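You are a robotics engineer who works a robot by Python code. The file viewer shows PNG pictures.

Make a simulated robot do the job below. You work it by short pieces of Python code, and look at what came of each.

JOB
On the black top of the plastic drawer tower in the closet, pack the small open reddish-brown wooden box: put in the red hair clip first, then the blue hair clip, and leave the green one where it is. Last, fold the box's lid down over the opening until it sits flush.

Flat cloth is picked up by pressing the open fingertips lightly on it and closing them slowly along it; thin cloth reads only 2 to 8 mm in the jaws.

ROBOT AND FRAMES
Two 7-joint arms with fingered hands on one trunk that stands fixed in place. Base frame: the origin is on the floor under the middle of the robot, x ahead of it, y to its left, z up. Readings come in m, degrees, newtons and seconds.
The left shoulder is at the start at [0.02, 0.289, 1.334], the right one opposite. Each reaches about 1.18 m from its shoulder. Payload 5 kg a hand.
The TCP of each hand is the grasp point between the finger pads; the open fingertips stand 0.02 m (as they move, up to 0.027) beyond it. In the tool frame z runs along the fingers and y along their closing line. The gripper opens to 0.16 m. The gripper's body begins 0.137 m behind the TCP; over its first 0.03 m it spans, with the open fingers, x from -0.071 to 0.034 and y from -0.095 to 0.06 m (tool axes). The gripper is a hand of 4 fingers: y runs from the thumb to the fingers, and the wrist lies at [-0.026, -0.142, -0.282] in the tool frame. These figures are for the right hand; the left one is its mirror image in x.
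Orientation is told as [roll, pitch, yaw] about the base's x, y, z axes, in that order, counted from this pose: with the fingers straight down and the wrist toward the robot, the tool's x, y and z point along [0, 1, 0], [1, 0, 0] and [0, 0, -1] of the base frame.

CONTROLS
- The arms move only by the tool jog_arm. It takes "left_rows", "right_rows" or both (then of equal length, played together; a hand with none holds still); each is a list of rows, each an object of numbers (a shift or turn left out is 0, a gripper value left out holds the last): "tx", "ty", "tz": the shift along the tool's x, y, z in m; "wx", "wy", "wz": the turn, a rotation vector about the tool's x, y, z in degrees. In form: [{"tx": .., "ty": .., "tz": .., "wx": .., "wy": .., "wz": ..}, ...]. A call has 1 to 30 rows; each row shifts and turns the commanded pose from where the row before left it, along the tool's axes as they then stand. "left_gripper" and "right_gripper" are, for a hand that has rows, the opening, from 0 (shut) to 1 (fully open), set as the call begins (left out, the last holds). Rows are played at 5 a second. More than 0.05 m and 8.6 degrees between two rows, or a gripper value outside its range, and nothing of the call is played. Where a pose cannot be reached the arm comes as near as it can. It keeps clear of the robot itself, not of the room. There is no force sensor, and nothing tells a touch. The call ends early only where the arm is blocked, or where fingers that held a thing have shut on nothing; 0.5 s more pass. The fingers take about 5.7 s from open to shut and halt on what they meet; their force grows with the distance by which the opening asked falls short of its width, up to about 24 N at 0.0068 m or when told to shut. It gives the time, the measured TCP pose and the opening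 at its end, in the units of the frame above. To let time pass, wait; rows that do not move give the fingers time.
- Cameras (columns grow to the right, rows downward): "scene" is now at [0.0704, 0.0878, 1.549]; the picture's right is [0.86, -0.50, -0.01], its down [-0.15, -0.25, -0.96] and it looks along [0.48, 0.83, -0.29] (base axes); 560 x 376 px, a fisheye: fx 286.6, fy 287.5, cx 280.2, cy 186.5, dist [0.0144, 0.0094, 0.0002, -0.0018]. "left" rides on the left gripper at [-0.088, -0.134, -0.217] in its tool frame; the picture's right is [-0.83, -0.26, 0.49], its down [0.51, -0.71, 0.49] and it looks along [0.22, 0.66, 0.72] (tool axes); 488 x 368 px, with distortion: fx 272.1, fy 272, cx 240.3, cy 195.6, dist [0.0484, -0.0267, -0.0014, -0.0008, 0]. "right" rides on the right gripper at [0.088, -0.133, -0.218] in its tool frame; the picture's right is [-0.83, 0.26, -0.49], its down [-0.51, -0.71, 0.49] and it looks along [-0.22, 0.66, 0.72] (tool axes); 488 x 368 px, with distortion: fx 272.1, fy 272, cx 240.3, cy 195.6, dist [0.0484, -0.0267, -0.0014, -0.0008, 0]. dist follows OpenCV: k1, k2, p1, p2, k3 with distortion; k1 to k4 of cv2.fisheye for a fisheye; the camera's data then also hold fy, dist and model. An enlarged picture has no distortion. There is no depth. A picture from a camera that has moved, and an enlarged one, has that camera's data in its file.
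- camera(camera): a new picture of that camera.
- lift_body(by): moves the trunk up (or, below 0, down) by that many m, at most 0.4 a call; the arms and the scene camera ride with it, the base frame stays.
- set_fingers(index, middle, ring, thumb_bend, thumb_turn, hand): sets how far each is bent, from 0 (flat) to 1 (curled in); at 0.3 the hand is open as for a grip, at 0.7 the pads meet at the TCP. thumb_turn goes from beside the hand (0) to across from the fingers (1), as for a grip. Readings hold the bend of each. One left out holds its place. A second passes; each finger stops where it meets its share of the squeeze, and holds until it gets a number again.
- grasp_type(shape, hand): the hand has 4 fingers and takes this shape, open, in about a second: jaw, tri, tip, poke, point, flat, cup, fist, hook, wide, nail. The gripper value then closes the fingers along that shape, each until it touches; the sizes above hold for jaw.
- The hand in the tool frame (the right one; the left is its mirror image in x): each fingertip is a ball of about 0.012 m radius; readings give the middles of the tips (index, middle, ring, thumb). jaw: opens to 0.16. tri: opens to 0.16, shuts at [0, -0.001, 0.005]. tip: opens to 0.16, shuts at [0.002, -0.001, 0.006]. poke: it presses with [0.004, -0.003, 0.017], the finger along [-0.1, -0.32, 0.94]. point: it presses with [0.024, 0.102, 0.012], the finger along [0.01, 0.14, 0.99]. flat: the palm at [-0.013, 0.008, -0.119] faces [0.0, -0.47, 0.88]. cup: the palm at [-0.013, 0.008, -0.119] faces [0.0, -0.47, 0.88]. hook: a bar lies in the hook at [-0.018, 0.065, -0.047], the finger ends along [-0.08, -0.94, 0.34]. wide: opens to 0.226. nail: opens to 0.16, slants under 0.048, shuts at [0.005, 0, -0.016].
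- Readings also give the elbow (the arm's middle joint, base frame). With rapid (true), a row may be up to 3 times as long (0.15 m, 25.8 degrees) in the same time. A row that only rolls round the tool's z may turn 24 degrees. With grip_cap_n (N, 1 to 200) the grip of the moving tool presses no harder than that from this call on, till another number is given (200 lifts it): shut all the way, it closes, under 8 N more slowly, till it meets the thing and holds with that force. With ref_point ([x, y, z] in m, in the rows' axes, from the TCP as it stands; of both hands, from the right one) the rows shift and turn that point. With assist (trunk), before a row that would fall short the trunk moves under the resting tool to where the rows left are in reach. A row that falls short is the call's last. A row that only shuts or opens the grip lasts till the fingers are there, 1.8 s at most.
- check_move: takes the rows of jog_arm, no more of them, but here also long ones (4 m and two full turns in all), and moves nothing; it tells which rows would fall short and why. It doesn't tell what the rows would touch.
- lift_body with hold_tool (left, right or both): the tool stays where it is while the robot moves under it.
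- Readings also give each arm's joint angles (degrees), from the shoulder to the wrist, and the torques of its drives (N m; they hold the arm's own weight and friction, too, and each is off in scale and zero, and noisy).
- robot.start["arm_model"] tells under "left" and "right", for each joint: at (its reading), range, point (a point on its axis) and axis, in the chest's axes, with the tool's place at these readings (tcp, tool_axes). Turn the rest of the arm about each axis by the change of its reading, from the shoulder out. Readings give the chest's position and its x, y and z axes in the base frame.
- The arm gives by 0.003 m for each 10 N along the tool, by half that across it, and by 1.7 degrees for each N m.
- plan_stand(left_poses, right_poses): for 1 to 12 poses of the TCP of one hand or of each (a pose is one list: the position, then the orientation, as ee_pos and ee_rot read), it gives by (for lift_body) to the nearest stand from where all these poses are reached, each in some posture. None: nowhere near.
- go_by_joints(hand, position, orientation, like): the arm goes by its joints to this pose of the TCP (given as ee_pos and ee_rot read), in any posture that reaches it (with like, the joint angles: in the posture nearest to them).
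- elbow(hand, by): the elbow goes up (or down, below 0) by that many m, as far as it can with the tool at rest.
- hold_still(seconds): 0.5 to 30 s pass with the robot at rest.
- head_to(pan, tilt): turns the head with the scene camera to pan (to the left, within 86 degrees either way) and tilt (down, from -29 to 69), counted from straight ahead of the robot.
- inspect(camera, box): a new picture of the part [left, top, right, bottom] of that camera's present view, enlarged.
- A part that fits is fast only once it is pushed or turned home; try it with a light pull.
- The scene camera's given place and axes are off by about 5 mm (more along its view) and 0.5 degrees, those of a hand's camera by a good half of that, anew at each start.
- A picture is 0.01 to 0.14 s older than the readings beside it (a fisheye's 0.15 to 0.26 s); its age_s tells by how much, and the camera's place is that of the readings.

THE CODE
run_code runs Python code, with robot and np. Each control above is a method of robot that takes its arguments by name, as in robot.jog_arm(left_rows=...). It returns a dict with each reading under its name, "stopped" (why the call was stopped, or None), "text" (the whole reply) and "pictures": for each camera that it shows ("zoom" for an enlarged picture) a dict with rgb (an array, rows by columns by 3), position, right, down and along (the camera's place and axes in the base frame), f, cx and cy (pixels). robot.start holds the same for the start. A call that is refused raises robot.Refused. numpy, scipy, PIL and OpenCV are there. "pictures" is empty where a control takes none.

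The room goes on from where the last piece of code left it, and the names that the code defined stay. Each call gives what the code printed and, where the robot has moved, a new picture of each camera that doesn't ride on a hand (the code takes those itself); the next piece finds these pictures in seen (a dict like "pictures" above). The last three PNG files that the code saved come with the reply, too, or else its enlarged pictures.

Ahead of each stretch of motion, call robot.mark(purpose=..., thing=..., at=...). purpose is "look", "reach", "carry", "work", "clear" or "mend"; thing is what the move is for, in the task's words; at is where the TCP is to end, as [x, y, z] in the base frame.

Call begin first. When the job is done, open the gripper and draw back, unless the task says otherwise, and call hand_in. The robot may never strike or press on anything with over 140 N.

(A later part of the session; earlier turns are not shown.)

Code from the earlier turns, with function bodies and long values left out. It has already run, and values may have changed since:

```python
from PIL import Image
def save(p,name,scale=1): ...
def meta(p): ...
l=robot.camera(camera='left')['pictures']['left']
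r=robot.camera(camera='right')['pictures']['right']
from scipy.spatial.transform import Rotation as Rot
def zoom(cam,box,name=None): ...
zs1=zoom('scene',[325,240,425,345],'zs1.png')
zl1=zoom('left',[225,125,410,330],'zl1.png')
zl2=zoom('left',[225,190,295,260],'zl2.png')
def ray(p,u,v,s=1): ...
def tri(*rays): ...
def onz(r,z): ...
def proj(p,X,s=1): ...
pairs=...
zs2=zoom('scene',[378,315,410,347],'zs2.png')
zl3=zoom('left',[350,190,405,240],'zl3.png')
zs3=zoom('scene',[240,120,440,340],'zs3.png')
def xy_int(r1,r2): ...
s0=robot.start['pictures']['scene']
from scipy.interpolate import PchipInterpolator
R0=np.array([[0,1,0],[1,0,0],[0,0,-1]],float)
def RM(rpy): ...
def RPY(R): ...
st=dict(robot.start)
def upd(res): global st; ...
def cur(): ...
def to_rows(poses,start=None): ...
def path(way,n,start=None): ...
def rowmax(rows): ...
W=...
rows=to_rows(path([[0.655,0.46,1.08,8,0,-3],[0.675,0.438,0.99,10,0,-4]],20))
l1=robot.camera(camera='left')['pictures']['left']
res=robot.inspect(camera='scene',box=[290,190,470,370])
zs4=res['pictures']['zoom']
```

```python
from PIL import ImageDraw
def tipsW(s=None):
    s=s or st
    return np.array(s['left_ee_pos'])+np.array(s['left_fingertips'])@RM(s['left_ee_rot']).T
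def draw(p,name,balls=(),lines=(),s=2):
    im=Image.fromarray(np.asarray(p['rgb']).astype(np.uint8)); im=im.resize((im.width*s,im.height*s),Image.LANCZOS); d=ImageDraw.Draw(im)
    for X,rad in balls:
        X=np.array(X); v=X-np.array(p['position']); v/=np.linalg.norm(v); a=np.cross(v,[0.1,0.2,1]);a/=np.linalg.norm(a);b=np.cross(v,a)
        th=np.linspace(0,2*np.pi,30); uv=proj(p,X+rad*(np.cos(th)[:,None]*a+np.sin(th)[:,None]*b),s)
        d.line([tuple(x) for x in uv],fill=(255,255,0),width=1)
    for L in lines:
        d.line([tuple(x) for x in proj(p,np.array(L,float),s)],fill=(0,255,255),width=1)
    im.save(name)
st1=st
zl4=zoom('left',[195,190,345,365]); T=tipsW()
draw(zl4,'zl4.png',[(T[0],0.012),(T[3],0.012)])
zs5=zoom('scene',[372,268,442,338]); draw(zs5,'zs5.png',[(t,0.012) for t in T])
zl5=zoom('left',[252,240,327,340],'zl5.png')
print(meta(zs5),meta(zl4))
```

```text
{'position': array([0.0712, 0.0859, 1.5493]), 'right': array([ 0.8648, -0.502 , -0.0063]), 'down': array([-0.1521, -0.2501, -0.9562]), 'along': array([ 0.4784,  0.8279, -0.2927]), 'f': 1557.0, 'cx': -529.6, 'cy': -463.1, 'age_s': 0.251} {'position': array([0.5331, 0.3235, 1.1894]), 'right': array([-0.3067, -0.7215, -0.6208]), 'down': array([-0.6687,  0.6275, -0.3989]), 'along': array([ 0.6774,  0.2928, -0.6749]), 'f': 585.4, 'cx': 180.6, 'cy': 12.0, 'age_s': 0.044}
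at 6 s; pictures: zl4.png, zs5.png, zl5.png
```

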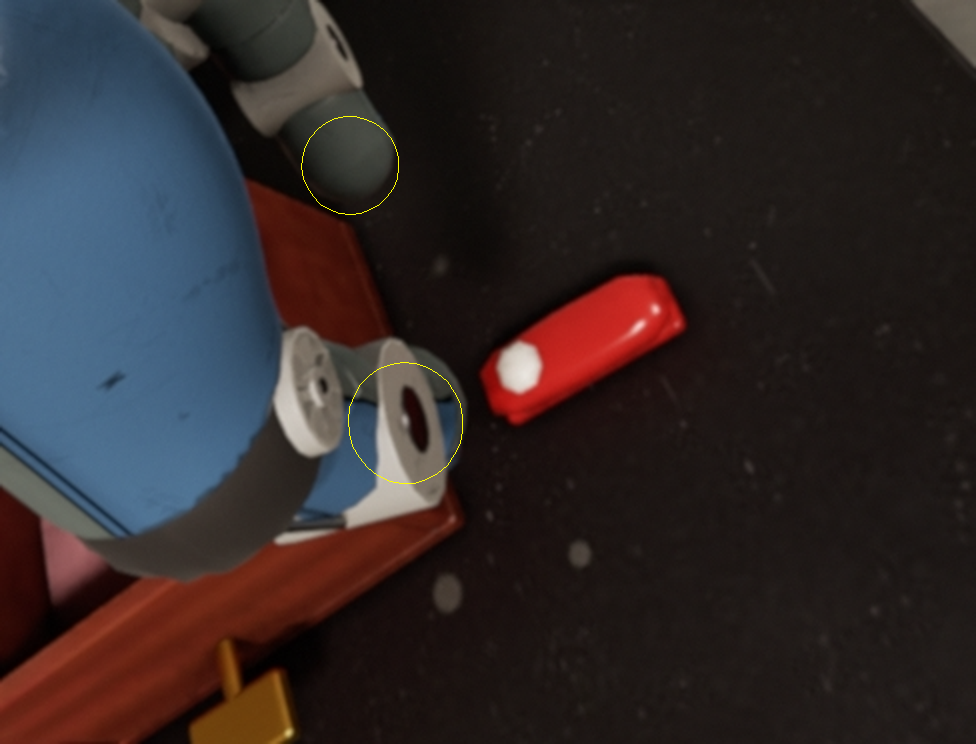

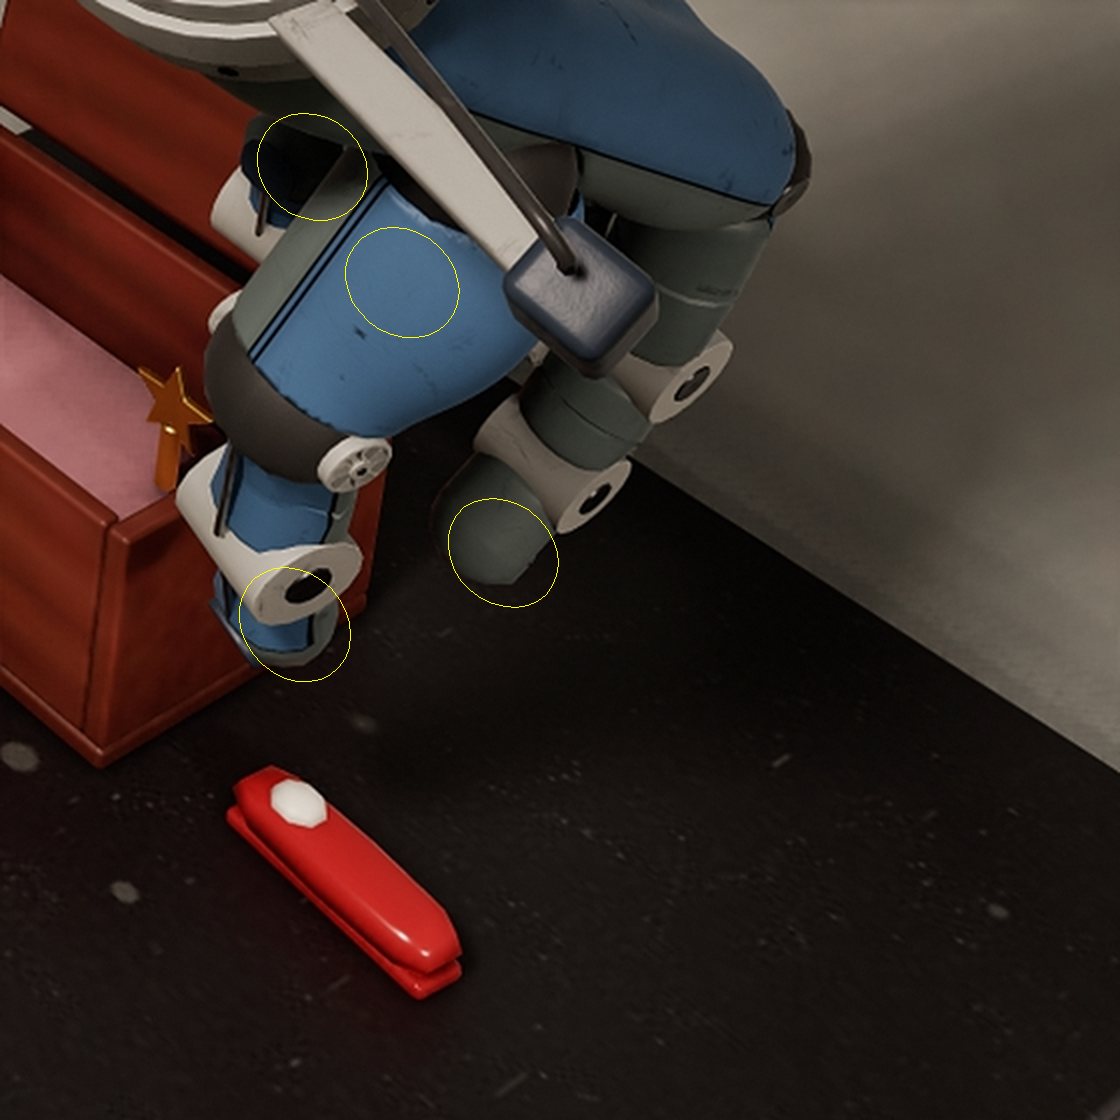

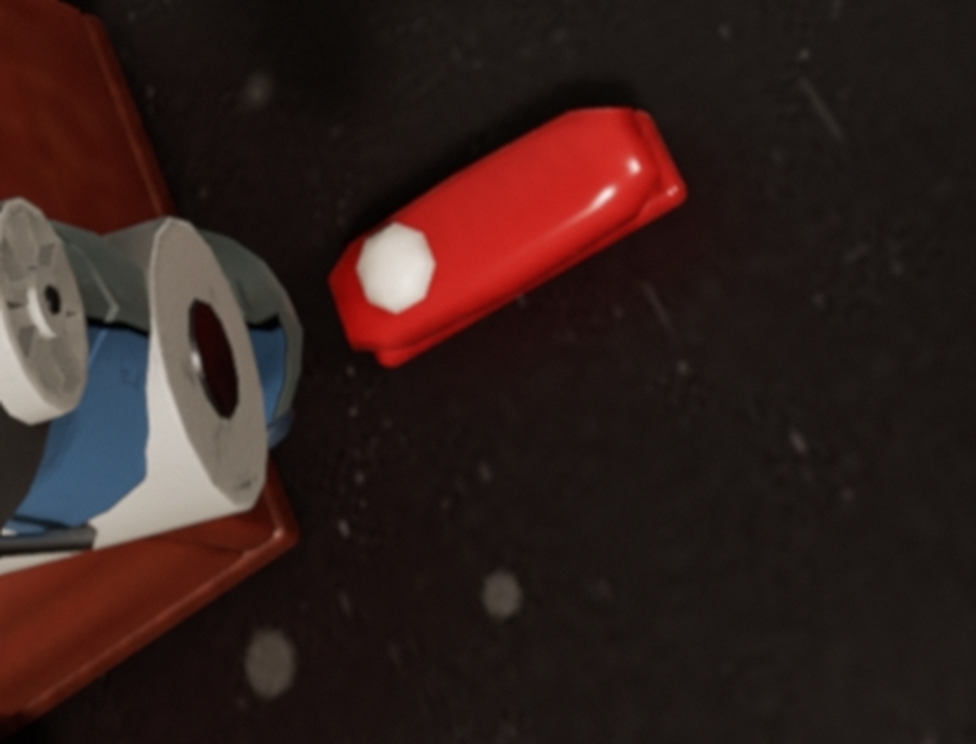

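```python
from scipy.optimize import least_squares
OBS=[]  # (point, cam, view, pic, u, v, scale)
def ob(n,cam,view,p,uv,s=2): OBS.append((n,cam,view,p,uv[0],uv[1],s))
for k in ['greenpearl','spot1','spot2','spot3','spot4','spot5','FRbot','FLbot','FRtop','FLtop','BRtop','BLtop','lidTR','tabTL','tabTR','keyFL','keyFR','star']:
    a,b=pairs[k]; ob(k,'scene','s0',zs1,a); ob(k,'left','l0',zl1,b)
ob('redpearl','scene','s0',zs2,(458,442)); ob('redpearl','left','l0',zl3,(347,402)); ob('redpearl','left','l1',zl5,(396,268)); ob('redpearl','scene','s1',zs5,(299,803))
ob('rNL','scene','s0',zs2,(364,460)); ob('rNL','left','l0',zl3,(286,544)); ob('rNL','left','l1',zl5,(389,364))
ob('rNR','scene','s0',zs2,(620,702)); ob('rNR','left','l0',zl3,(745,348)); ob('rNR','left','l1',zl5,(684,197))
ob('spot1','left','l1',zl5,(270,663)); ob('spot2','left','l1',zl5,(502,594)); ob('spot5','left','l1',zl5,(258,89)); ob('FRbot','left','l1',zl5,(298,541))
ob('spot1','scene','s0',zs2,(82,379)); ob('spot2','scene','s0',zs2,(225,561)); ob('spot1','scene','s1',zs5,(19,756)); ob('spot2','scene','s1',zs5,(124,892))
ob('spot6','scene','s1',zs5,(998,911)); ob('spot6','left','l1',l1,(596,321)); ob('spot6','left','l0',zl1,(705,86))
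ob('towerBR','scene','s1',zs4,(935,745)); ob('towerBR','left','l0',l,(753,239)); ob('towerBR','left','l1',l1,(598,235)); ob('towerBR','right','r0',r,(112,403))
ob('thumbIP','scene','s1',zs5,(308,584)); ob('thumbIP','left','l1',zl5,(214,358))
ob('thumbMP','scene','s1',zs5,(361,471)); ob('thumbMP','left','l1',zl5,(52,298))
ob('idxDIP','scene','s1',zs5,(595,497)); ob('idxDIP','left','l1',zl4,(336,42))
def corr(p,c):
    q=dict(p); A=np.array([p['right'],p['down'],p['along']]).T
    q['position']=np.array(p['position'])+A@c[:3]; B=A@Rot.from_rotvec(c[3:]).as_matrix()
    q['right'],q['down'],q['along']=B.T; return q
def BA(verbose=True):
    global CAL,PT,ZT,VW
    names=sorted({o[0] for o in OBS}); views=sorted({o[2] for o in OBS}); cams=['scene','left','right']
    X0=np.array([tri(*[ray(o[3],o[4],o[5],o[6]) for o in OBS if o[0]==n])[0] for n in names])
    pre=[]
    for n,cam,v,p,u,w,s in OBS:
        A=np.array([p['right'],p['down'],p['along']]).T; o,d=ray(p,u,w,s)
        sig=max(2.0/s/p['f'],0.0005)*(1 if ('spot' in n or 'pearl' in n) else 1.8)
        pre.append((names.index(n),cams.index(cam),views.index(v),A,o,np.linalg.solve(A,d),sig))
    sc=np.array([[.004,.004,.007]+[np.radians(.4)]*3,[.0022,.0022,.004]+[np.radians(.25)]*3,[.0022,.0022,.004]+[np.radians(.25)]*3]); sv=np.array([.0005]*3+[np.radians(.08)]*3)
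    def un(x): return x[:18].reshape(3,6)*sc,x[18:18+6*len(views)].reshape(-1,6)*sv,x[18+6*len(views):-1].reshape(-1,3),x[-1]
    def f(x):
        C,V,X,z=un(x); out=[x[:18+6*len(views)]]
        for i,c,v,A,o,dc,sig in pre:
            e=C[c]+V[v]; d=A@Rot.from_rotvec(e[3:]).apply(dc); w=X[i]-o-A@e[:3]
            out.append(np.cross(d,w/np.linalg.norm(w))/sig)
        out.append([(X[i,2]-z)/0.0003 for i,n in enumerate(names) if n.startswith('spot')])
        g=lambda n:X[names.index(n)]
        out.append([(g('redpearl')[2]-g('greenpearl')[2])/0.0005,(g('FRtop')[2]-g('FLtop')[2])/0.001,(g('BRtop')[2]-g('BLtop')[2])/0.001])
        return np.concatenate(out)
    s=least_squares(f,np.r_[np.zeros(18+6*len(views)),X0.ravel(),0.884],x_scale='jac')
    C,V,X,z=un(s.x); CAL=dict(zip(cams,C)); PT=dict(zip(names,X)); ZT=z; VW=dict(zip(views,V))
    sd=np.sqrt(np.diag(np.linalg.inv(s.jac.T@s.jac)))
    print('cost',s.cost,len(OBS),'ZT',z,sd[-1])
    for c in cams: print(c,CAL[c][:3],np.degrees(CAL[c][3:]))
    if verbose:
        for n,e in zip(names,sd[18+6*len(views):-1].reshape(-1,3)): print(n,PT[n],e)
BA()
p,R=cur()
for n in ['thumbIP','thumbMP','idxDIP']: print(n,R.T@(PT[n]-p))
print('idxPIP',R.T@(tri(ray(corr(zs5,CAL['scene']),693,383,2),ray(corr(l1,CAL['left']),427,338,2))[0]-p))
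```

```text
cost 6.543291471802136 67 ZT 0.8790672509869866 0.003196656564517214
scene [-0.0005  0.0001 -0.007 ] [0.0557 0.2026 0.1448]
left [-0.0008  0.0013  0.003 ] [-0.1035  0.1841 -0.001 ]
right [0.0007 0.0003 0.0015] [-0.0366  0.1308 -0.0271]
BLtop [0.7687 0.6432 0.9531] [0.0047 0.0037 0.0042]
BRtop [0.7684 0.4952 0.9531] [0.0045 0.0031 0.0042]
FLbot [0.6609 0.6441 0.8793] [0.0046 0.004  0.0056]
FLtop [0.6603 0.6426 0.9535] [0.0039 0.0034 0.0039]
FRbot [0.658  0.4946 0.8818] [0.0034 0.003  0.0041]
FRtop [0.6587 0.4961 0.9536] [0.0037 0.0029 0.0038]
greenpearl [0.5634 0.5545 0.8957] [0.0031 0.0028 0.0032]
idxDIP [0.727  0.4171 0.9955] [0.0116 0.0061 0.0108]
keyFL [0.6275 0.5874 0.9068] [0.0041 0.0034 0.0049]
keyFR [0.6259 0.5517 0.9083] [0.004  0.0032 0.0047]
lidTR [0.7963 0.495  1.0619] [0.0049 0.003  0.004 ]
rNL [0.6735 0.4662 0.882 ] [0.0033 0.0027 0.0033]
rNR [0.6692 0.4083 0.8809] [0.0033 0.0026 0.0035]
redpearl [0.68   0.4518 0.8957] [0.0032 0.0026 0.0031]
spot1 [0.6449 0.509  0.8791] [0.0032 0.0027 0.0032]
spot2 [0.6345 0.4659 0.8791] [0.0031 0.0026 0.0032]
spot3 [0.6026 0.6604 0.8791] [0.0034 0.0031 0.0032]
spot4 [0.5653 0.6271 0.8791] [0.0032 0.003  0.0032]
spot5 [0.7334 0.4693 0.8791] [0.0035 0.0027 0.0032]
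spot6 [0.8177 0.3504 0.8791] [0.0038 0.0027 0.0032]
star [0.7294 0.5343 0.9369] [0.0047 0.0033 0.0048]
tabTL [0.7968 0.5859 1.0798] [0.0055 0.0035 0.0044]
tabTR [0.7993 0.552  1.0785] [0.0052 0.0033 0.0042]
thumbIP [0.6254 0.4241 1.0122] [0.0035 0.003  0.0043]
thumbMP [0.6116 0.4077 1.0623] [0.0038 0.0033 0.0045]
towerBR [0.8873 0.3079 0.8802] [0.0066 0.0032 0.0068]
thumbIP [-0.0144 -0.0487 -0.0256]
thumbMP [-0.023  -0.0614 -0.0779]
idxDIP [-0.0173  0.0531 -0.0092]
idxPIP [-0.0234  0.0599 -0.053 ]
at 6 s; pictures: none, as the robot has not moved
```

```python
print(st['left_joint torques'])
rows=to_rows(path([[0.679,0.4385,0.93,15,0,-2],[0.679,0.4385,0.900,15,0,-2]],10)); print(rowmax(rows))
upd(robot.jog_arm(left_rows=rows)); print(st['left_joint torques']); st2=st
T=tipsW(); print(T)
zl6=zoom('left',[205,195,315,345]); draw(corr(zl6,CAL['left']),'zl6.png',[(T[0],0.012),(T[3],0.012)])
zs6=zoom('scene',[365,295,425,355]); draw(corr(zs6,CAL['scene']),'zs6.png',[(T[0],0.012),(T[3],0.012)])
```

```text
[58.78, -1.71, -10.23, -17.24, 2.26, 2.04, 0.8]
(np.float64(0.01239571862433593), np.float64(1.2853033444670774))
t 8.8 stopped None pos [0.6784, 0.4356, 0.9037] rot [15.3, -0.5, -2.3] w 0.0442
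 tips [[-0.009, 0.0302, 0.0063], [0.0215, -0.0054, -0.0724], [0.045, -0.011, -0.0876], [-0.0016, -0.0348, 0.0039]] bend [0.61, 0.93, 0.95, 0.59, 1.0]
 q [121.5, -13.1, -24.9, 112.9, -25.3, 30.5, 26.5] elbow [0.4092, 0.2033, 1.5388] chest [0.0108, 0.0006, 1.3341] right [0.7529, 0.0407, 1.2645]
[53.27, 0.44, -9.97, -9.38, 1.3, 1.96, 0.81]
[[0.7084 0.4274 0.8955]
 [0.6724 0.4375 0.9792]
 [0.6674 0.4563 1.    ]
 [0.6436 0.4365 0.8992]]
at 9 s; pictures: scene, zl6.png, zs6.png
```

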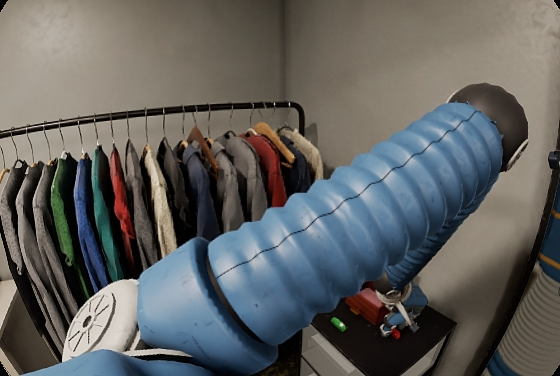

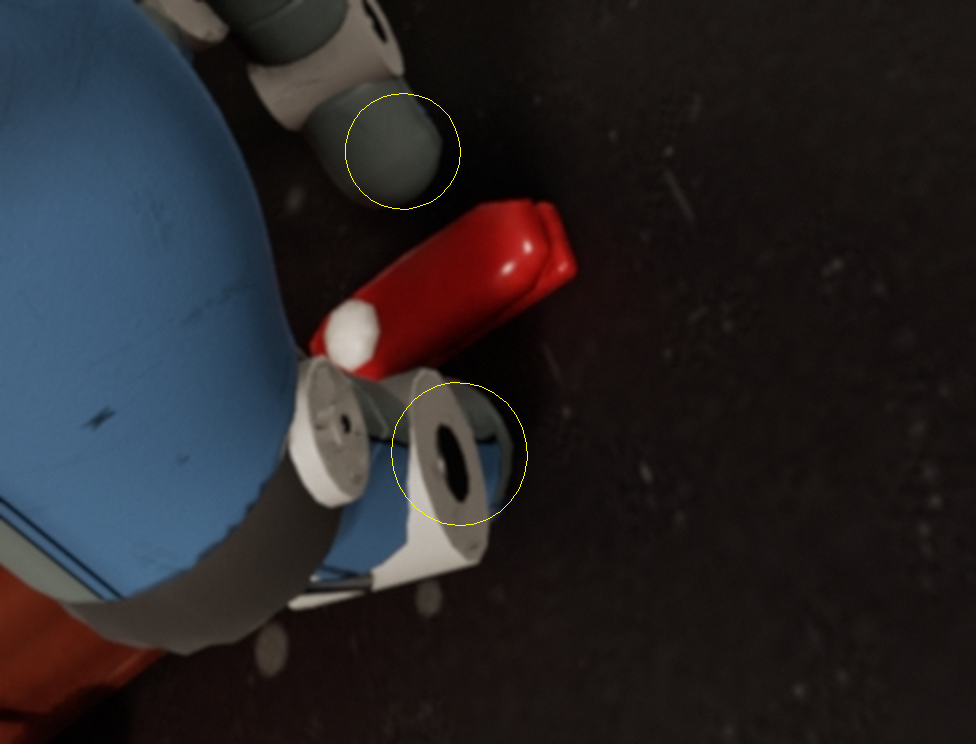

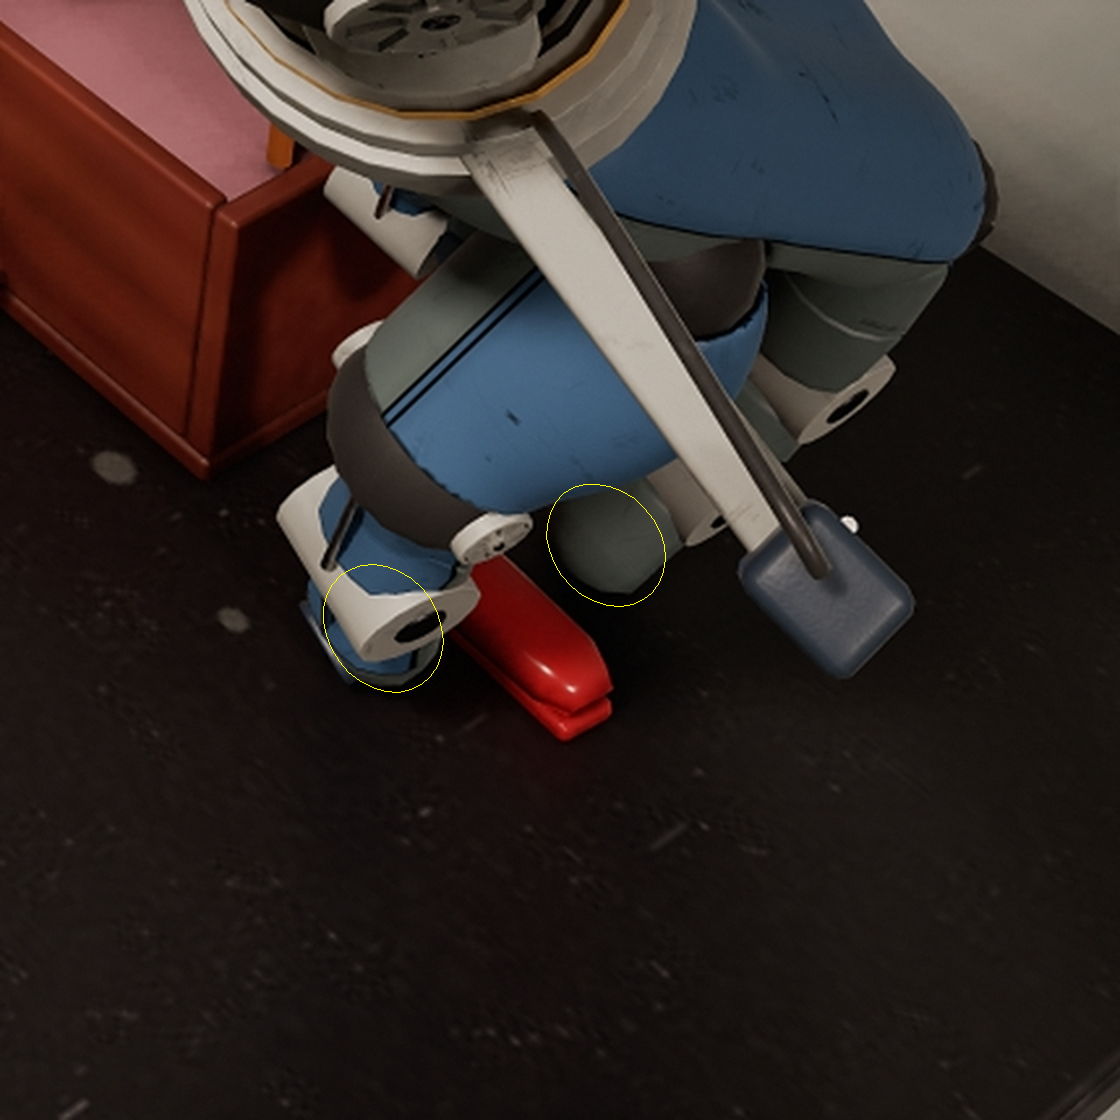

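```python
AM=robot.start['arm_model']['left']
def FK(q,chest=None,axes=None):
    chest=np.array(st['chest position'] if chest is None else chest); C=np.array(st['chest axes'] if axes is None else axes).T
    R=np.eye(3); t=np.zeros(3); pts=[];axs=[]
    for i in range(7):
        a=np.array(AM['axis'][i]); a/=np.linalg.norm(a); p=np.array(AM['point'][i])
        pts.append(chest+C@(R@p+t)); axs.append(C@R@a)
        Ri=Rot.from_rotvec(a*np.radians(q[i]-AM['at'][i])).as_matrix()
        t=R@(p-Ri@p)+t; R=R@Ri
    return chest+C@(R@np.array(AM['tcp'])+t), C@R@np.array(AM['tool_axes']).T, np.array(pts),np.array(axs)
for s in [robot.start,st1,st2]:
    p,R,pts,axs=FK(s['left_joint angles'],s['chest position'],s['chest axes'])
    com=p+R@np.array([0.02,-0.05,-0.17])
    print(p,p-np.array(s['left_ee_pos']),RPY(R),s['chest axes'][0])
    print('  up-force arms',np.array([np.cross(p-pts[i],[0,0,1])@axs[i] for i in range(7)]))
    print('  hand com arms',np.array([np.cross(com-pts[i],[0,0,1])@axs[i] for i in range(7)]),s['left_joint torques'])
def nrm(p,u,v): return np.array([((u+.5)/2-.5-p['cx'])/p['f'],((v+.5)/2-.5-p['cy'])/p['f']])
print('DIP left corner',nrm(zl4,233,85),nrm(zl6,248,68),' thumbIP',nrm(zl4,415,418),nrm(zl6,452,462))
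print('box corner vs spot',onz(ray(zs5,101,765,2),.881)-onz(ray(zs5,19,756,2),.881),onz(ray(zs6,206,477,2),.881)-onz(ray(zs6,114,467,2),.881))
ob('spot1','left','l2',zl6,(271,650)); ob('spot2','left','l2',zl6,(428,597)); ob('spot5','left','l2',zl6,(295,198)); ob('redpearl','left','l2',zl6,(352,335)); ob('rNR','left','l2',zl6,(575,271))
ob('spot1','scene','s2',zs6,(114,467)); ob('spot2','scene','s2',zs6,(233,620)); ob('rNR','scene','s2',zs6,(565,738))
ob('thumbIP2','scene','s2',zs6,(420,625)); ob('thumbIP2','left','l2',zl6,(452,462)); ob('thumbMP2','scene','s2',zs6,(499,546)); ob('thumbMP2','left','l2',zl6,(346,424))
BA()
```

```text
[0.5624 0.601  1.1893] [-0.0089 -0.0036  0.007 ] [ 0.1169 -0.3869 -0.0289] [1.0, -0.0002, -0.0074]
  up-force arms [ 0.5422 -0.2726 -0.1324 -0.3803  0.1081  0.0461  0.0159]
  hand com arms [ 0.4911 -0.2897 -0.1439 -0.3602  0.0663  0.0216  0.0039] [45.28, -11.47, -7.7, -24.92, 3.28, 0.93, 0.93]
[0.668  0.4351 0.9972] [-0.0073 -0.0042  0.0078] [10.0386 -0.3884 -3.7628] [1.0, 0.0, -0.0081]
  up-force arms [ 0.6466 -0.0974 -0.241  -0.2939  0.07    0.0716  0.006 ]
  hand com arms [ 0.5949 -0.0931 -0.2257 -0.2481  0.0456  0.0472  0.0049] [58.78, -1.71, -10.23, -17.24, 2.26, 2.04, 0.8]
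[0.672  0.4337 0.9112] [-0.0064 -0.0019  0.0075] [15.4472 -0.9179 -2.2365] [1.0, 0.0001, -0.0077]
  up-force arms [ 0.6511 -0.0762 -0.2707 -0.2403  0.0613  0.0989  0.0007]
  hand com arms [ 0.5974 -0.0638 -0.2386 -0.1919  0.0407  0.0663  0.0055] [53.27, 0.44, -9.97, -9.38, 1.3, 1.96, 0.81]
DIP left corner [-0.1099  0.0517] [-0.1042  0.0476]  thumbIP [0.0455 0.3361] [0.0454 0.3364]
box corner vs spot [ 0.0163 -0.013   0.    ] [ 0.0163 -0.0129  0.    ]
cost 8.643993122380152 79 ZT 0.8822565900407597 0.0024821131984287294
scene [-0.0003  0.0004 -0.0063] [0.0942 0.2203 0.1635]
left [-0.0005  0.0011  0.0016] [-0.1048  0.2573  0.002 ]
right [0.0006 0.0004 0.0013] [-0.0518  0.1148 -0.037 ]
BLtop [0.7662 0.6412 0.9558] [0.0045 0.0034 0.0038]
BRtop [0.7659 0.4937 0.9558] [0.0042 0.0029 0.0038]
FLbot [0.6588 0.642  0.8826] [0.0044 0.0038 0.0052]
FLtop [0.6584 0.6407 0.9561] [0.0037 0.0031 0.0034]
FRbot [0.6559 0.4931 0.8847] [0.0032 0.0028 0.0037]
FRtop [0.6567 0.4947 0.9562] [0.0035 0.0027 0.0034]
greenpearl [0.5618 0.5529 0.8988] [0.003  0.0025 0.0025]
idxDIP [0.7236 0.4155 0.9988] [0.0111 0.0058 0.0103]
keyFL [0.6256 0.5856 0.9098] [0.0039 0.0032 0.0045]
keyFR [0.6241 0.5501 0.9112] [0.0038 0.003  0.0043]
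lidTR [0.794  0.4937 1.0639] [0.0046 0.0029 0.0038]
rNL [0.6714 0.4649 0.885 ] [0.003  0.0025 0.0027]
rNR [0.667  0.4072 0.884 ] [0.003  0.0024 0.0027]
redpearl [0.6778 0.4506 0.8988] [0.0029 0.0024 0.0024]
spot1 [0.6428 0.5075 0.8823] [0.0029 0.0025 0.0025]
spot2 [0.6325 0.4646 0.8822] [0.0028 0.0024 0.0025]
spot3 [0.6009 0.6583 0.8822] [0.0032 0.0027 0.0025]
spot4 [0.5637 0.6251 0.8822] [0.0031 0.0026 0.0025]
spot5 [0.7309 0.4678 0.8822] [0.0031 0.0025 0.0025]
spot6 [0.8146 0.3496 0.8823] [0.0033 0.0026 0.0025]
star [0.7271 0.5327 0.9397] [0.0044 0.0031 0.0044]
tabTL [0.7946 0.5843 1.0817] [0.0053 0.0033 0.0042]
tabTR [0.7971 0.5505 1.0804] [0.005  0.0031 0.004 ]
thumbIP [0.6237 0.4231 1.0144] [0.0033 0.0029 0.0039]
thumbIP2 [0.6279 0.4188 0.9256] [0.0035 0.0032 0.0041]
thumbMP [0.61   0.4068 1.0641] [0.0035 0.0031 0.0041]
thumbMP2 [0.6126 0.396  0.9751] [0.0034 0.0032 0.0038]
towerBR [0.8851 0.3074 0.8822] [0.0064 0.0031 0.0066]
at 9 s; pictures: none, as the robot has not moved
```

```python
CMD=(np.array([0.679,0.4375,0.900]),RM([15,0,-2]))
def go(way,n,**kw):
    global CMD
    ps=path(way,n,CMD); rows=to_rows(ps,CMD); print('rowmax',rowmax(rows))
    res=upd(robot.jog_arm(left_rows=rows,**kw)); CMD=ps[-1]
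    print(' err',np.array(st['left_ee_pos'])-CMD[0],np.array(st['left_ee_rot'])-RPY(CMD[1]),'tq',st['left_joint torques']); return res
go([[0.679,0.4385,0.9015,15,-4,-2]],2,left_gripper=0.19,grip_cap_n=7)
print(tipsW())
```

```text
rowmax (np.float64(0.0009013878188660212), np.float64(2.0000000000000004))
t 9.8 stopped None pos [0.678, 0.4381, 0.9034] rot [15.4, -3.9, -2.3] w 0.0359
 tips [[-0.0083, 0.0279, 0.0061], [0.0199, -0.006, -0.0776], [0.0457, -0.0117, -0.0893], [0.0002, -0.0267, 0.0039]] bend [0.62, 0.95, 0.96, 0.62, 1.0]
 q [121.2, -12.6, -24.5, 115.0, -19.6, 35.4, 21.4] elbow [0.4144, 0.2051, 1.5357] chest [0.0098, 0.0013, 1.3322] right [0.7531, 0.0403, 1.2646]
 err [-0.001  -0.0004  0.0019] [ 0.4  0.1 -0.3] tq [56.37, 0.68, -10.15, -12.87, 1.87, 3.55, 0.84]
[[0.7061 0.4306 0.8972]
 [0.6665 0.4371 0.9829]
 [0.6605 0.4592 1.0006]
 [0.6517 0.4404 0.8979]]
at 10 s; pictures: scene
```

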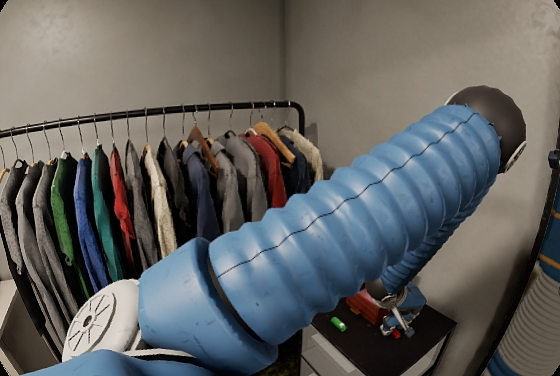

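```python
upd(robot.jog_arm(left_rows=[{}],left_gripper=0.0,grip_cap_n=7)); print(st['left_joint torques'])
T=tipsW(); print(T)
zl7=zoom('left',[205,195,315,345]); draw(corr(zl7,CAL['left']),'zl7.png',[(T[0],0.012),(T[3],0.012)])
zs7=zoom('scene',[365,295,425,355]); draw(corr(zs7,CAL['scene']),'zs7.png',[(T[0],0.012),(T[3],0.012)])
```

```text
t 11.6 stopped None pos [0.6772, 0.4382, 0.9026] rot [15.3, -3.9, -2.3] w 0.0204
 tips [[-0.0038, 0.0195, 0.0063], [0.0146, -0.0044, -0.0922], [0.0458, -0.0078, -0.1045], [-0.0004, -0.0175, 0.0028]] bend [0.66, 1.0, 1.0, 0.66, 1.0]
 q [121.1, -12.6, -24.5, 115.0, -19.6, 35.6, 21.4] elbow [0.4134, 0.2057, 1.5318] chest [0.0103, 0.0018, 1.3322] right [0.7532, 0.0408, 1.2644]
[57.67, -0.46, -11.41, -12.11, 2.04, 3.38, 1.07]
[[0.697  0.4354 0.8969]
 [0.6661 0.4284 0.9949]
 [0.6624 0.4554 1.0147]
 [0.66   0.4392 0.8986]]
at 12 s; pictures: scene, zl7.png, zs7.png
```

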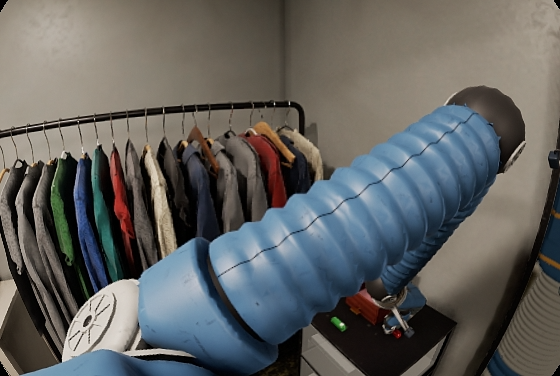

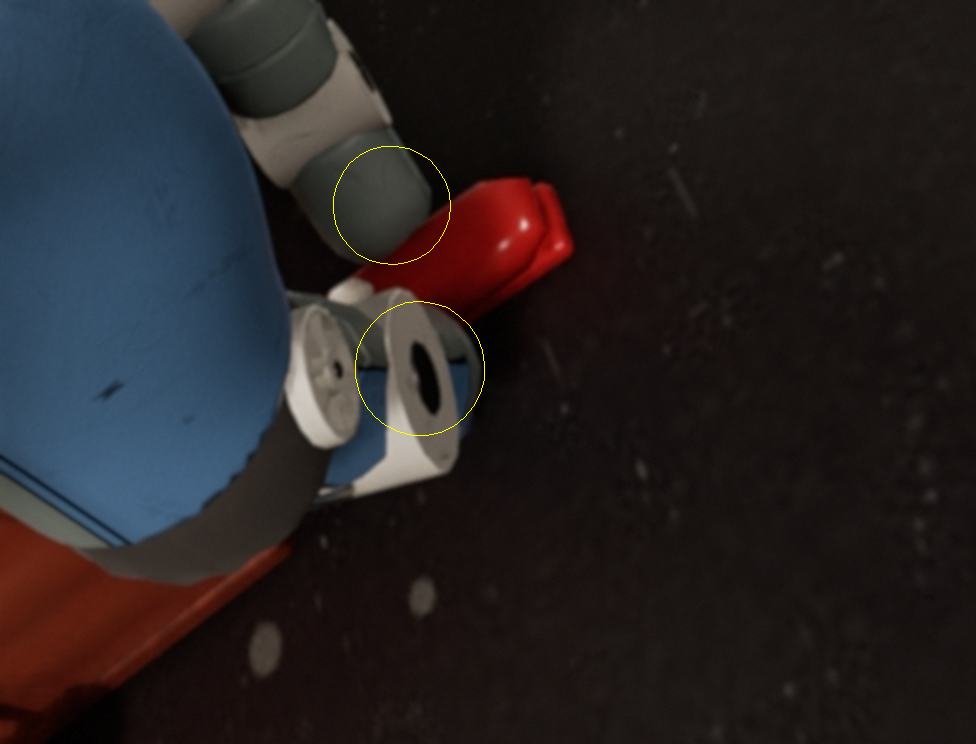

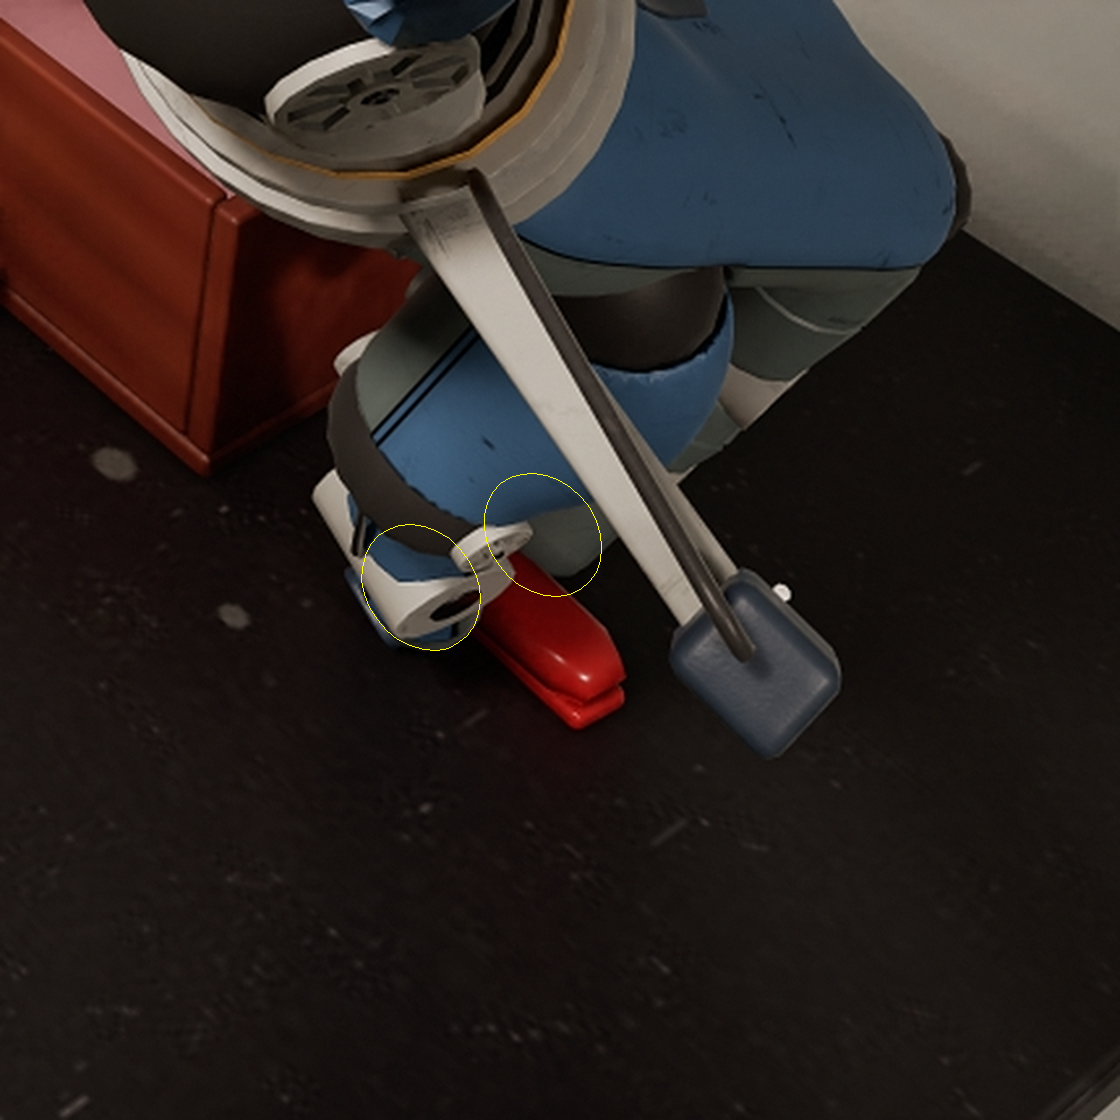

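```python
robot.mark(purpose='carry',thing='red hair clip',at=[0.716,0.59,0.945])
go([[0.679,0.4385,0.94,15,-4,-2],[0.681,0.452,1.0,10,-4,0]],14); st3=st
T=tipsW(); print(T)
zl8=zoom('left',[175,130,325,335]); draw(corr(zl8,CAL['left']),'zl8.png',[(T[0],0.012),(T[3],0.012)])
zs8=zoom('scene',[362,262,437,337]); draw(corr(zs8,CAL['scene']),'zs8.png',[(T[0],0.012),(T[3],0.012)])
r2=robot.camera(camera='right')['pictures']['right']; save(r2,'r2.png',2)
```

```text
rowmax (np.float64(0.009856584828289543), np.float64(0.9247892839934048))
t 14.8 stopped None pos [0.6803, 0.4506, 0.9993] rot [10.2, -4.1, -0.5] w 0.0165
 tips [[-0.0038, 0.0195, 0.0063], [0.0149, -0.0052, -0.0852], [0.0452, -0.0085, -0.0959], [0.0002, -0.0191, 0.0043]] bend [0.66, 0.97, 0.99, 0.67, 1.0]
 q [136.1, -2.8, -21.3, 117.0, -32.2, 26.1, 24.0] elbow [0.3516, 0.2811, 1.6338] chest [0.0098, 0.0034, 1.332] right [0.7531, 0.0409, 1.2644]
 err [-0.0007 -0.0014 -0.0007] [ 0.2 -0.1 -0.5] tq [55.37, -1.46, -7.7, -18.64, 1.8, 3.75, 0.89]
[[0.7002 0.4478 0.9938]
 [0.6689 0.4503 1.0852]
 [0.6647 0.4782 1.1008]
 [0.6616 0.4517 0.9937]]
at 15 s; pictures: scene, zl8.png, zs8.png, r2.png
```

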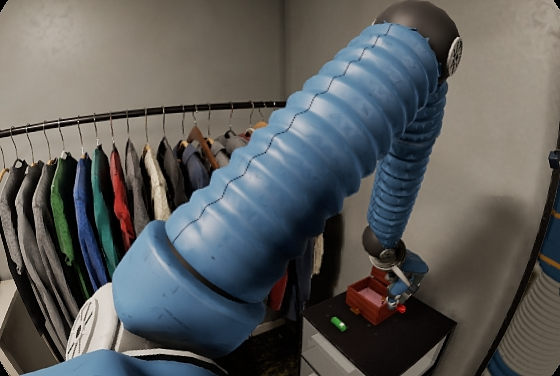

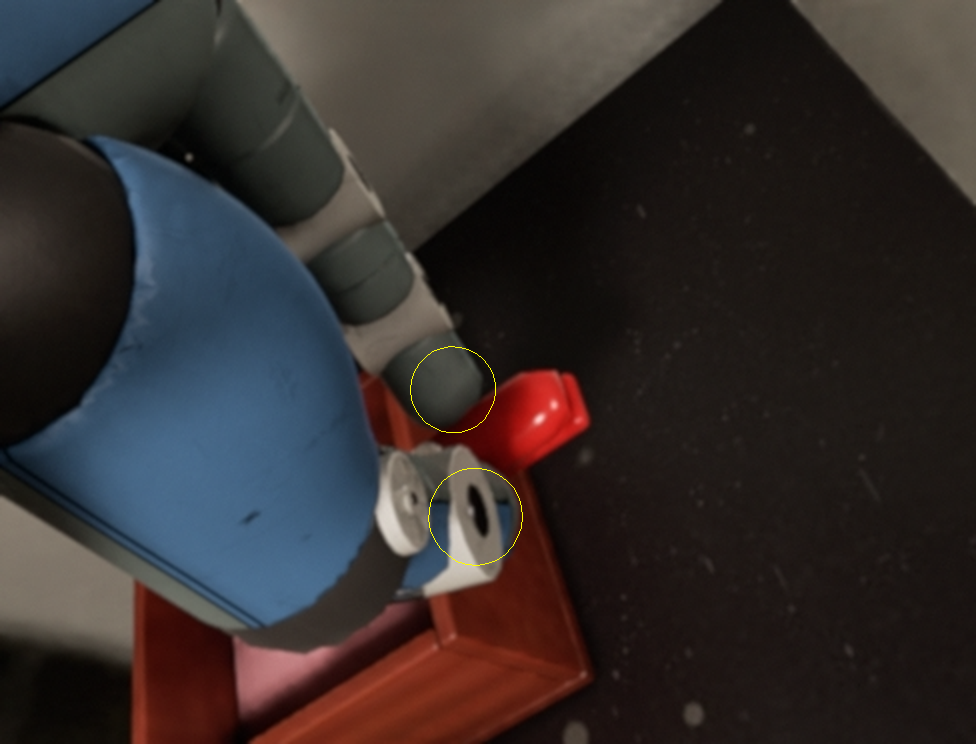

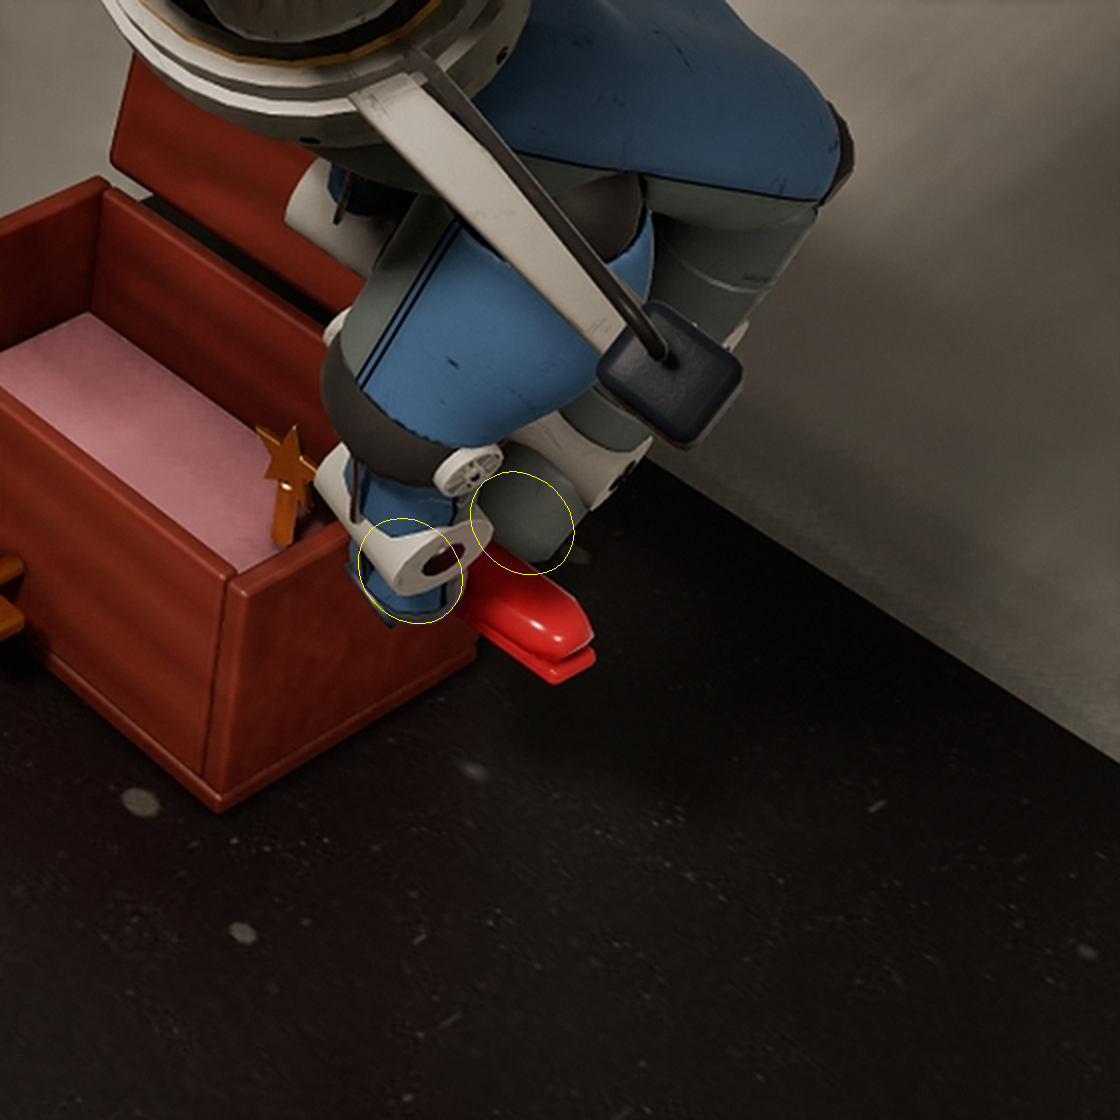

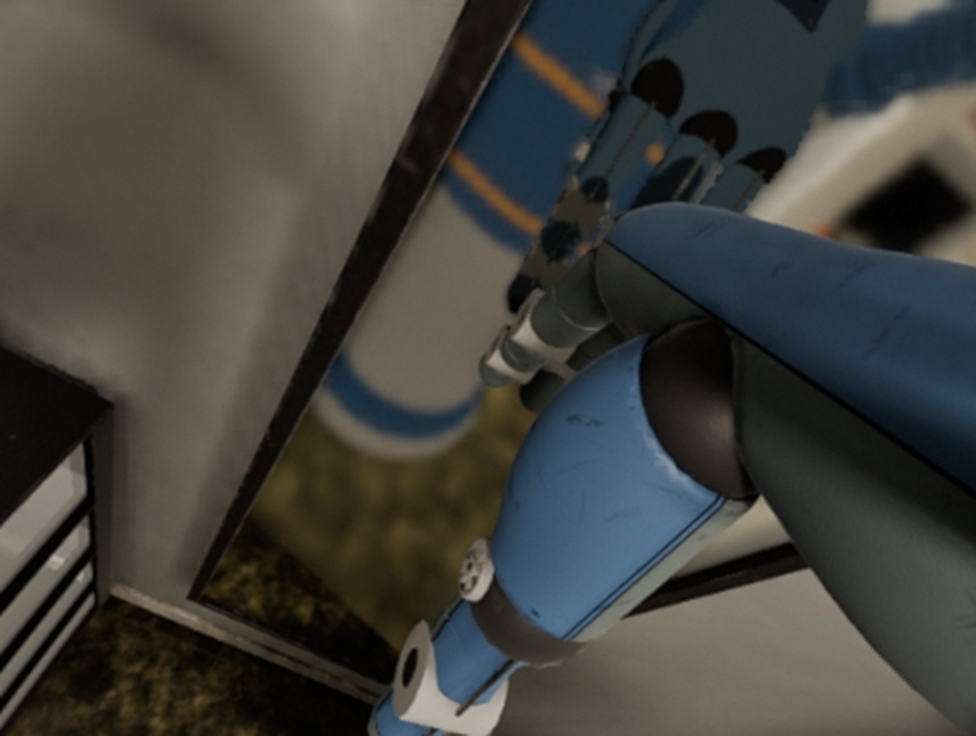

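```python
ob('spot1','left','l3',zl8,(575,736)); ob('spot2','left','l3',zl8,(694,714)); ob('spot5','left','l3',zl8,(585,456)); ob('spot6','left','l3',zl8,(750,129)); ob('FRbot','left','l3',zl8,(594,679))
ob('spot1','scene','s3',zs8,(141,802)); ob('spot2','scene','s3',zs8,(243,932)); ob('spot6','scene','s3',zs8,(1086,952))
ob('thumbIP3','scene','s3',zs8,(444,559)); ob('thumbIP3','left','l3',zl8,(478,509)); ob('thumbMP3','scene','s3',zs8,(475,476)); ob('thumbMP3','left','l3',zl8,(413,500))
ob('heldNR','scene','s3',zs8,(555,682)); ob('heldNR','left','l3',zl8,(589,424))
ob('FRin','scene','s3',zs8,(236,573)); ob('FRin','left','l3',zl8,(433,628)); ob('FRin','scene','s0',zs1,(543,637)); ob('FRin','left','l0',zl1,(572,355))
ob('floorBL','scene','s0',zs1,(426,436)); ob('floorBL','left','l0',zl2,(546,399))
ob('BLin','scene','s0',zs1,(436,344)); ob('BLin','left','l0',zl2,(447,303))
BA()
def toolpt(s,X): return RM(s['left_ee_rot']).T@(X-np.array(s['left_ee_pos']))
def onplane_tool(s,r,x):
    R=RM(s['left_ee_rot']); o=R.T@(r[0]-np.array(s['left_ee_pos'])); d=R.T@r[1]; return o+d*(x-o[0])/d[0]
for n in ['thumbIP3','thumbMP3','heldNR']: print(n,toolpt(st3,PT[n]))
for n in ['thumbIP','thumbMP']: print(n,toolpt(st1,PT[n]),toolpt(st2,PT[n+'2']))
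cs=lambda p:corr(p,CAL['scene']); cl=lambda p:corr(p,CAL['left'])
for x in [-0.017,-0.020,-0.023]:
    print(x,'DIP3',onplane_tool(st3,ray(cs(zs8),623,473,2),x),'DIP1',onplane_tool(st1,ray(cs(zs5),595,497,2),x),'PIP1',onplane_tool(st1,ray(cs(zs5),693,383,2),x-.003),'PIP2',onplane_tool(st2,ray(cs(zs6),849,404,2),x-.003))
print('start jaw: PIP',onplane_tool(robot.start,ray(cs(zs3),622,453,2),-0.025),'DIP',onplane_tool(robot.start,ray(cs(zs3),628,500,2),-0.025),'MCP',onplane_tool(robot.start,ray(cs(zs3),600,358,2),-0.02),
 'tIP',onplane_tool(robot.start,ray(cs(zs3),422,542,2),-0.014),'tMP',onplane_tool(robot.start,ray(cs(zs3),456,462,2),-0.023))
```

```text
cost 13.193522306258906 101 ZT 0.8817603579161121 0.0024336914646482695
scene [-0.0011 -0.001  -0.0055] [-0.017   0.2799  0.154 ]
left [0.     0.0012 0.0023] [-0.1066  0.2197  0.0457]
right [0.0007 0.0004 0.0014] [-0.0536  0.1226 -0.0383]
BLin [0.7601 0.6344 0.955 ] [0.0041 0.0028 0.0044]
BLtop [0.7664 0.6409 0.9554] [0.0044 0.0034 0.0038]
BRtop [0.7661 0.4936 0.9554] [0.0041 0.0029 0.0037]
FLbot [0.6593 0.642  0.8818] [0.0044 0.0037 0.0052]
FLtop [0.6585 0.6405 0.9558] [0.0037 0.0031 0.0034]
FRbot [0.6562 0.493  0.8841] [0.0031 0.0028 0.0036]
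FRin [0.6634 0.5007 0.9547] [0.0032 0.0027 0.0031]
FRtop [0.6569 0.4947 0.9559] [0.0035 0.0027 0.0034]
floorBL [0.7596 0.6341 0.9101] [0.0041 0.0028 0.0046]
greenpearl [0.5621 0.5529 0.8983] [0.0029 0.0025 0.0024]
heldNR [0.6745 0.4187 0.9801] [0.0053 0.0035 0.0059]
idxDIP [0.7219 0.4145 1.0001] [0.0112 0.0058 0.0104]
keyFL [0.6259 0.5856 0.9093] [0.0039 0.0032 0.0045]
keyFR [0.6243 0.55   0.9108] [0.0038 0.003  0.0043]
lidTR [0.7937 0.4935 1.0638] [0.0046 0.0028 0.0037]
rNL [0.6717 0.4648 0.8845] [0.0029 0.0024 0.0027]
rNR [0.6673 0.4072 0.8835] [0.0029 0.0024 0.0026]
redpearl [0.678  0.4506 0.8983] [0.0029 0.0024 0.0024]
spot1 [0.6432 0.5075 0.8818] [0.0029 0.0024 0.0024]
spot2 [0.6328 0.4646 0.8818] [0.0028 0.0023 0.0024]
spot3 [0.6012 0.6582 0.8817] [0.0031 0.0027 0.0024]
spot4 [0.564  0.6251 0.8817] [0.003  0.0026 0.0024]
spot5 [0.7311 0.4677 0.8817] [0.003  0.0024 0.0024]
spot6 [0.8147 0.3494 0.8818] [0.0032 0.0025 0.0025]
star [0.7273 0.5326 0.9393] [0.0044 0.003  0.0044]
tabTL [0.7943 0.5839 1.0816] [0.0052 0.0033 0.0042]
tabTR [0.7968 0.5502 1.0804] [0.005  0.003  0.0039]
thumbIP [0.6238 0.4228 1.0141] [0.0032 0.0028 0.0039]
thumbIP2 [0.6282 0.4187 0.9251] [0.0034 0.0032 0.0041]
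thumbIP3 [0.6457 0.4343 1.0186] [0.0048 0.0038 0.0053]
thumbMP [0.61   0.4064 1.0639] [0.0035 0.0031 0.004 ]
thumbMP2 [0.6131 0.3961 0.9743] [0.0034 0.0032 0.0037]
thumbMP3 [0.6204 0.4149 1.0687] [0.0047 0.0039 0.0051]
towerBR [0.8856 0.3072 0.8814] [0.0064 0.0031 0.0065]
thumbIP3 [-0.0124 -0.033  -0.0243]
thumbMP3 [-0.0226 -0.0545 -0.0787]
heldNR [-0.0348 -0.0069  0.0128]
thumbIP [-0.0155 -0.0503 -0.0278] [-0.0125 -0.0493 -0.026 ]
thumbMP [-0.024  -0.0629 -0.0797] [-0.0218 -0.0631 -0.0797]
-0.017 DIP3 [-0.017   0.0315 -0.0194] DIP1 [-0.017   0.0527 -0.0096] PIP1 [-0.02    0.0682 -0.0447] PIP2 [-0.02    0.0768 -0.0338]
-0.02 DIP3 [-0.02    0.0242 -0.0271] DIP1 [-0.02    0.0458 -0.0162] PIP1 [-0.023   0.0612 -0.0509] PIP2 [-0.023   0.0652 -0.0459]
-0.023 DIP3 [-0.023   0.0168 -0.0348] DIP1 [-0.023   0.039  -0.0228] PIP1 [-0.026   0.0541 -0.0572] PIP2 [-0.026   0.0536 -0.058 ]
start jaw: PIP [-0.025   0.0731 -0.0555] DIP [-0.025   0.0831 -0.0199] MCP [-0.02    0.051  -0.1225] tIP [-0.014  -0.08   -0.0282] tMP [-0.023  -0.0646 -0.0798]
at 15 s; pictures: none, as the robot has not moved
```

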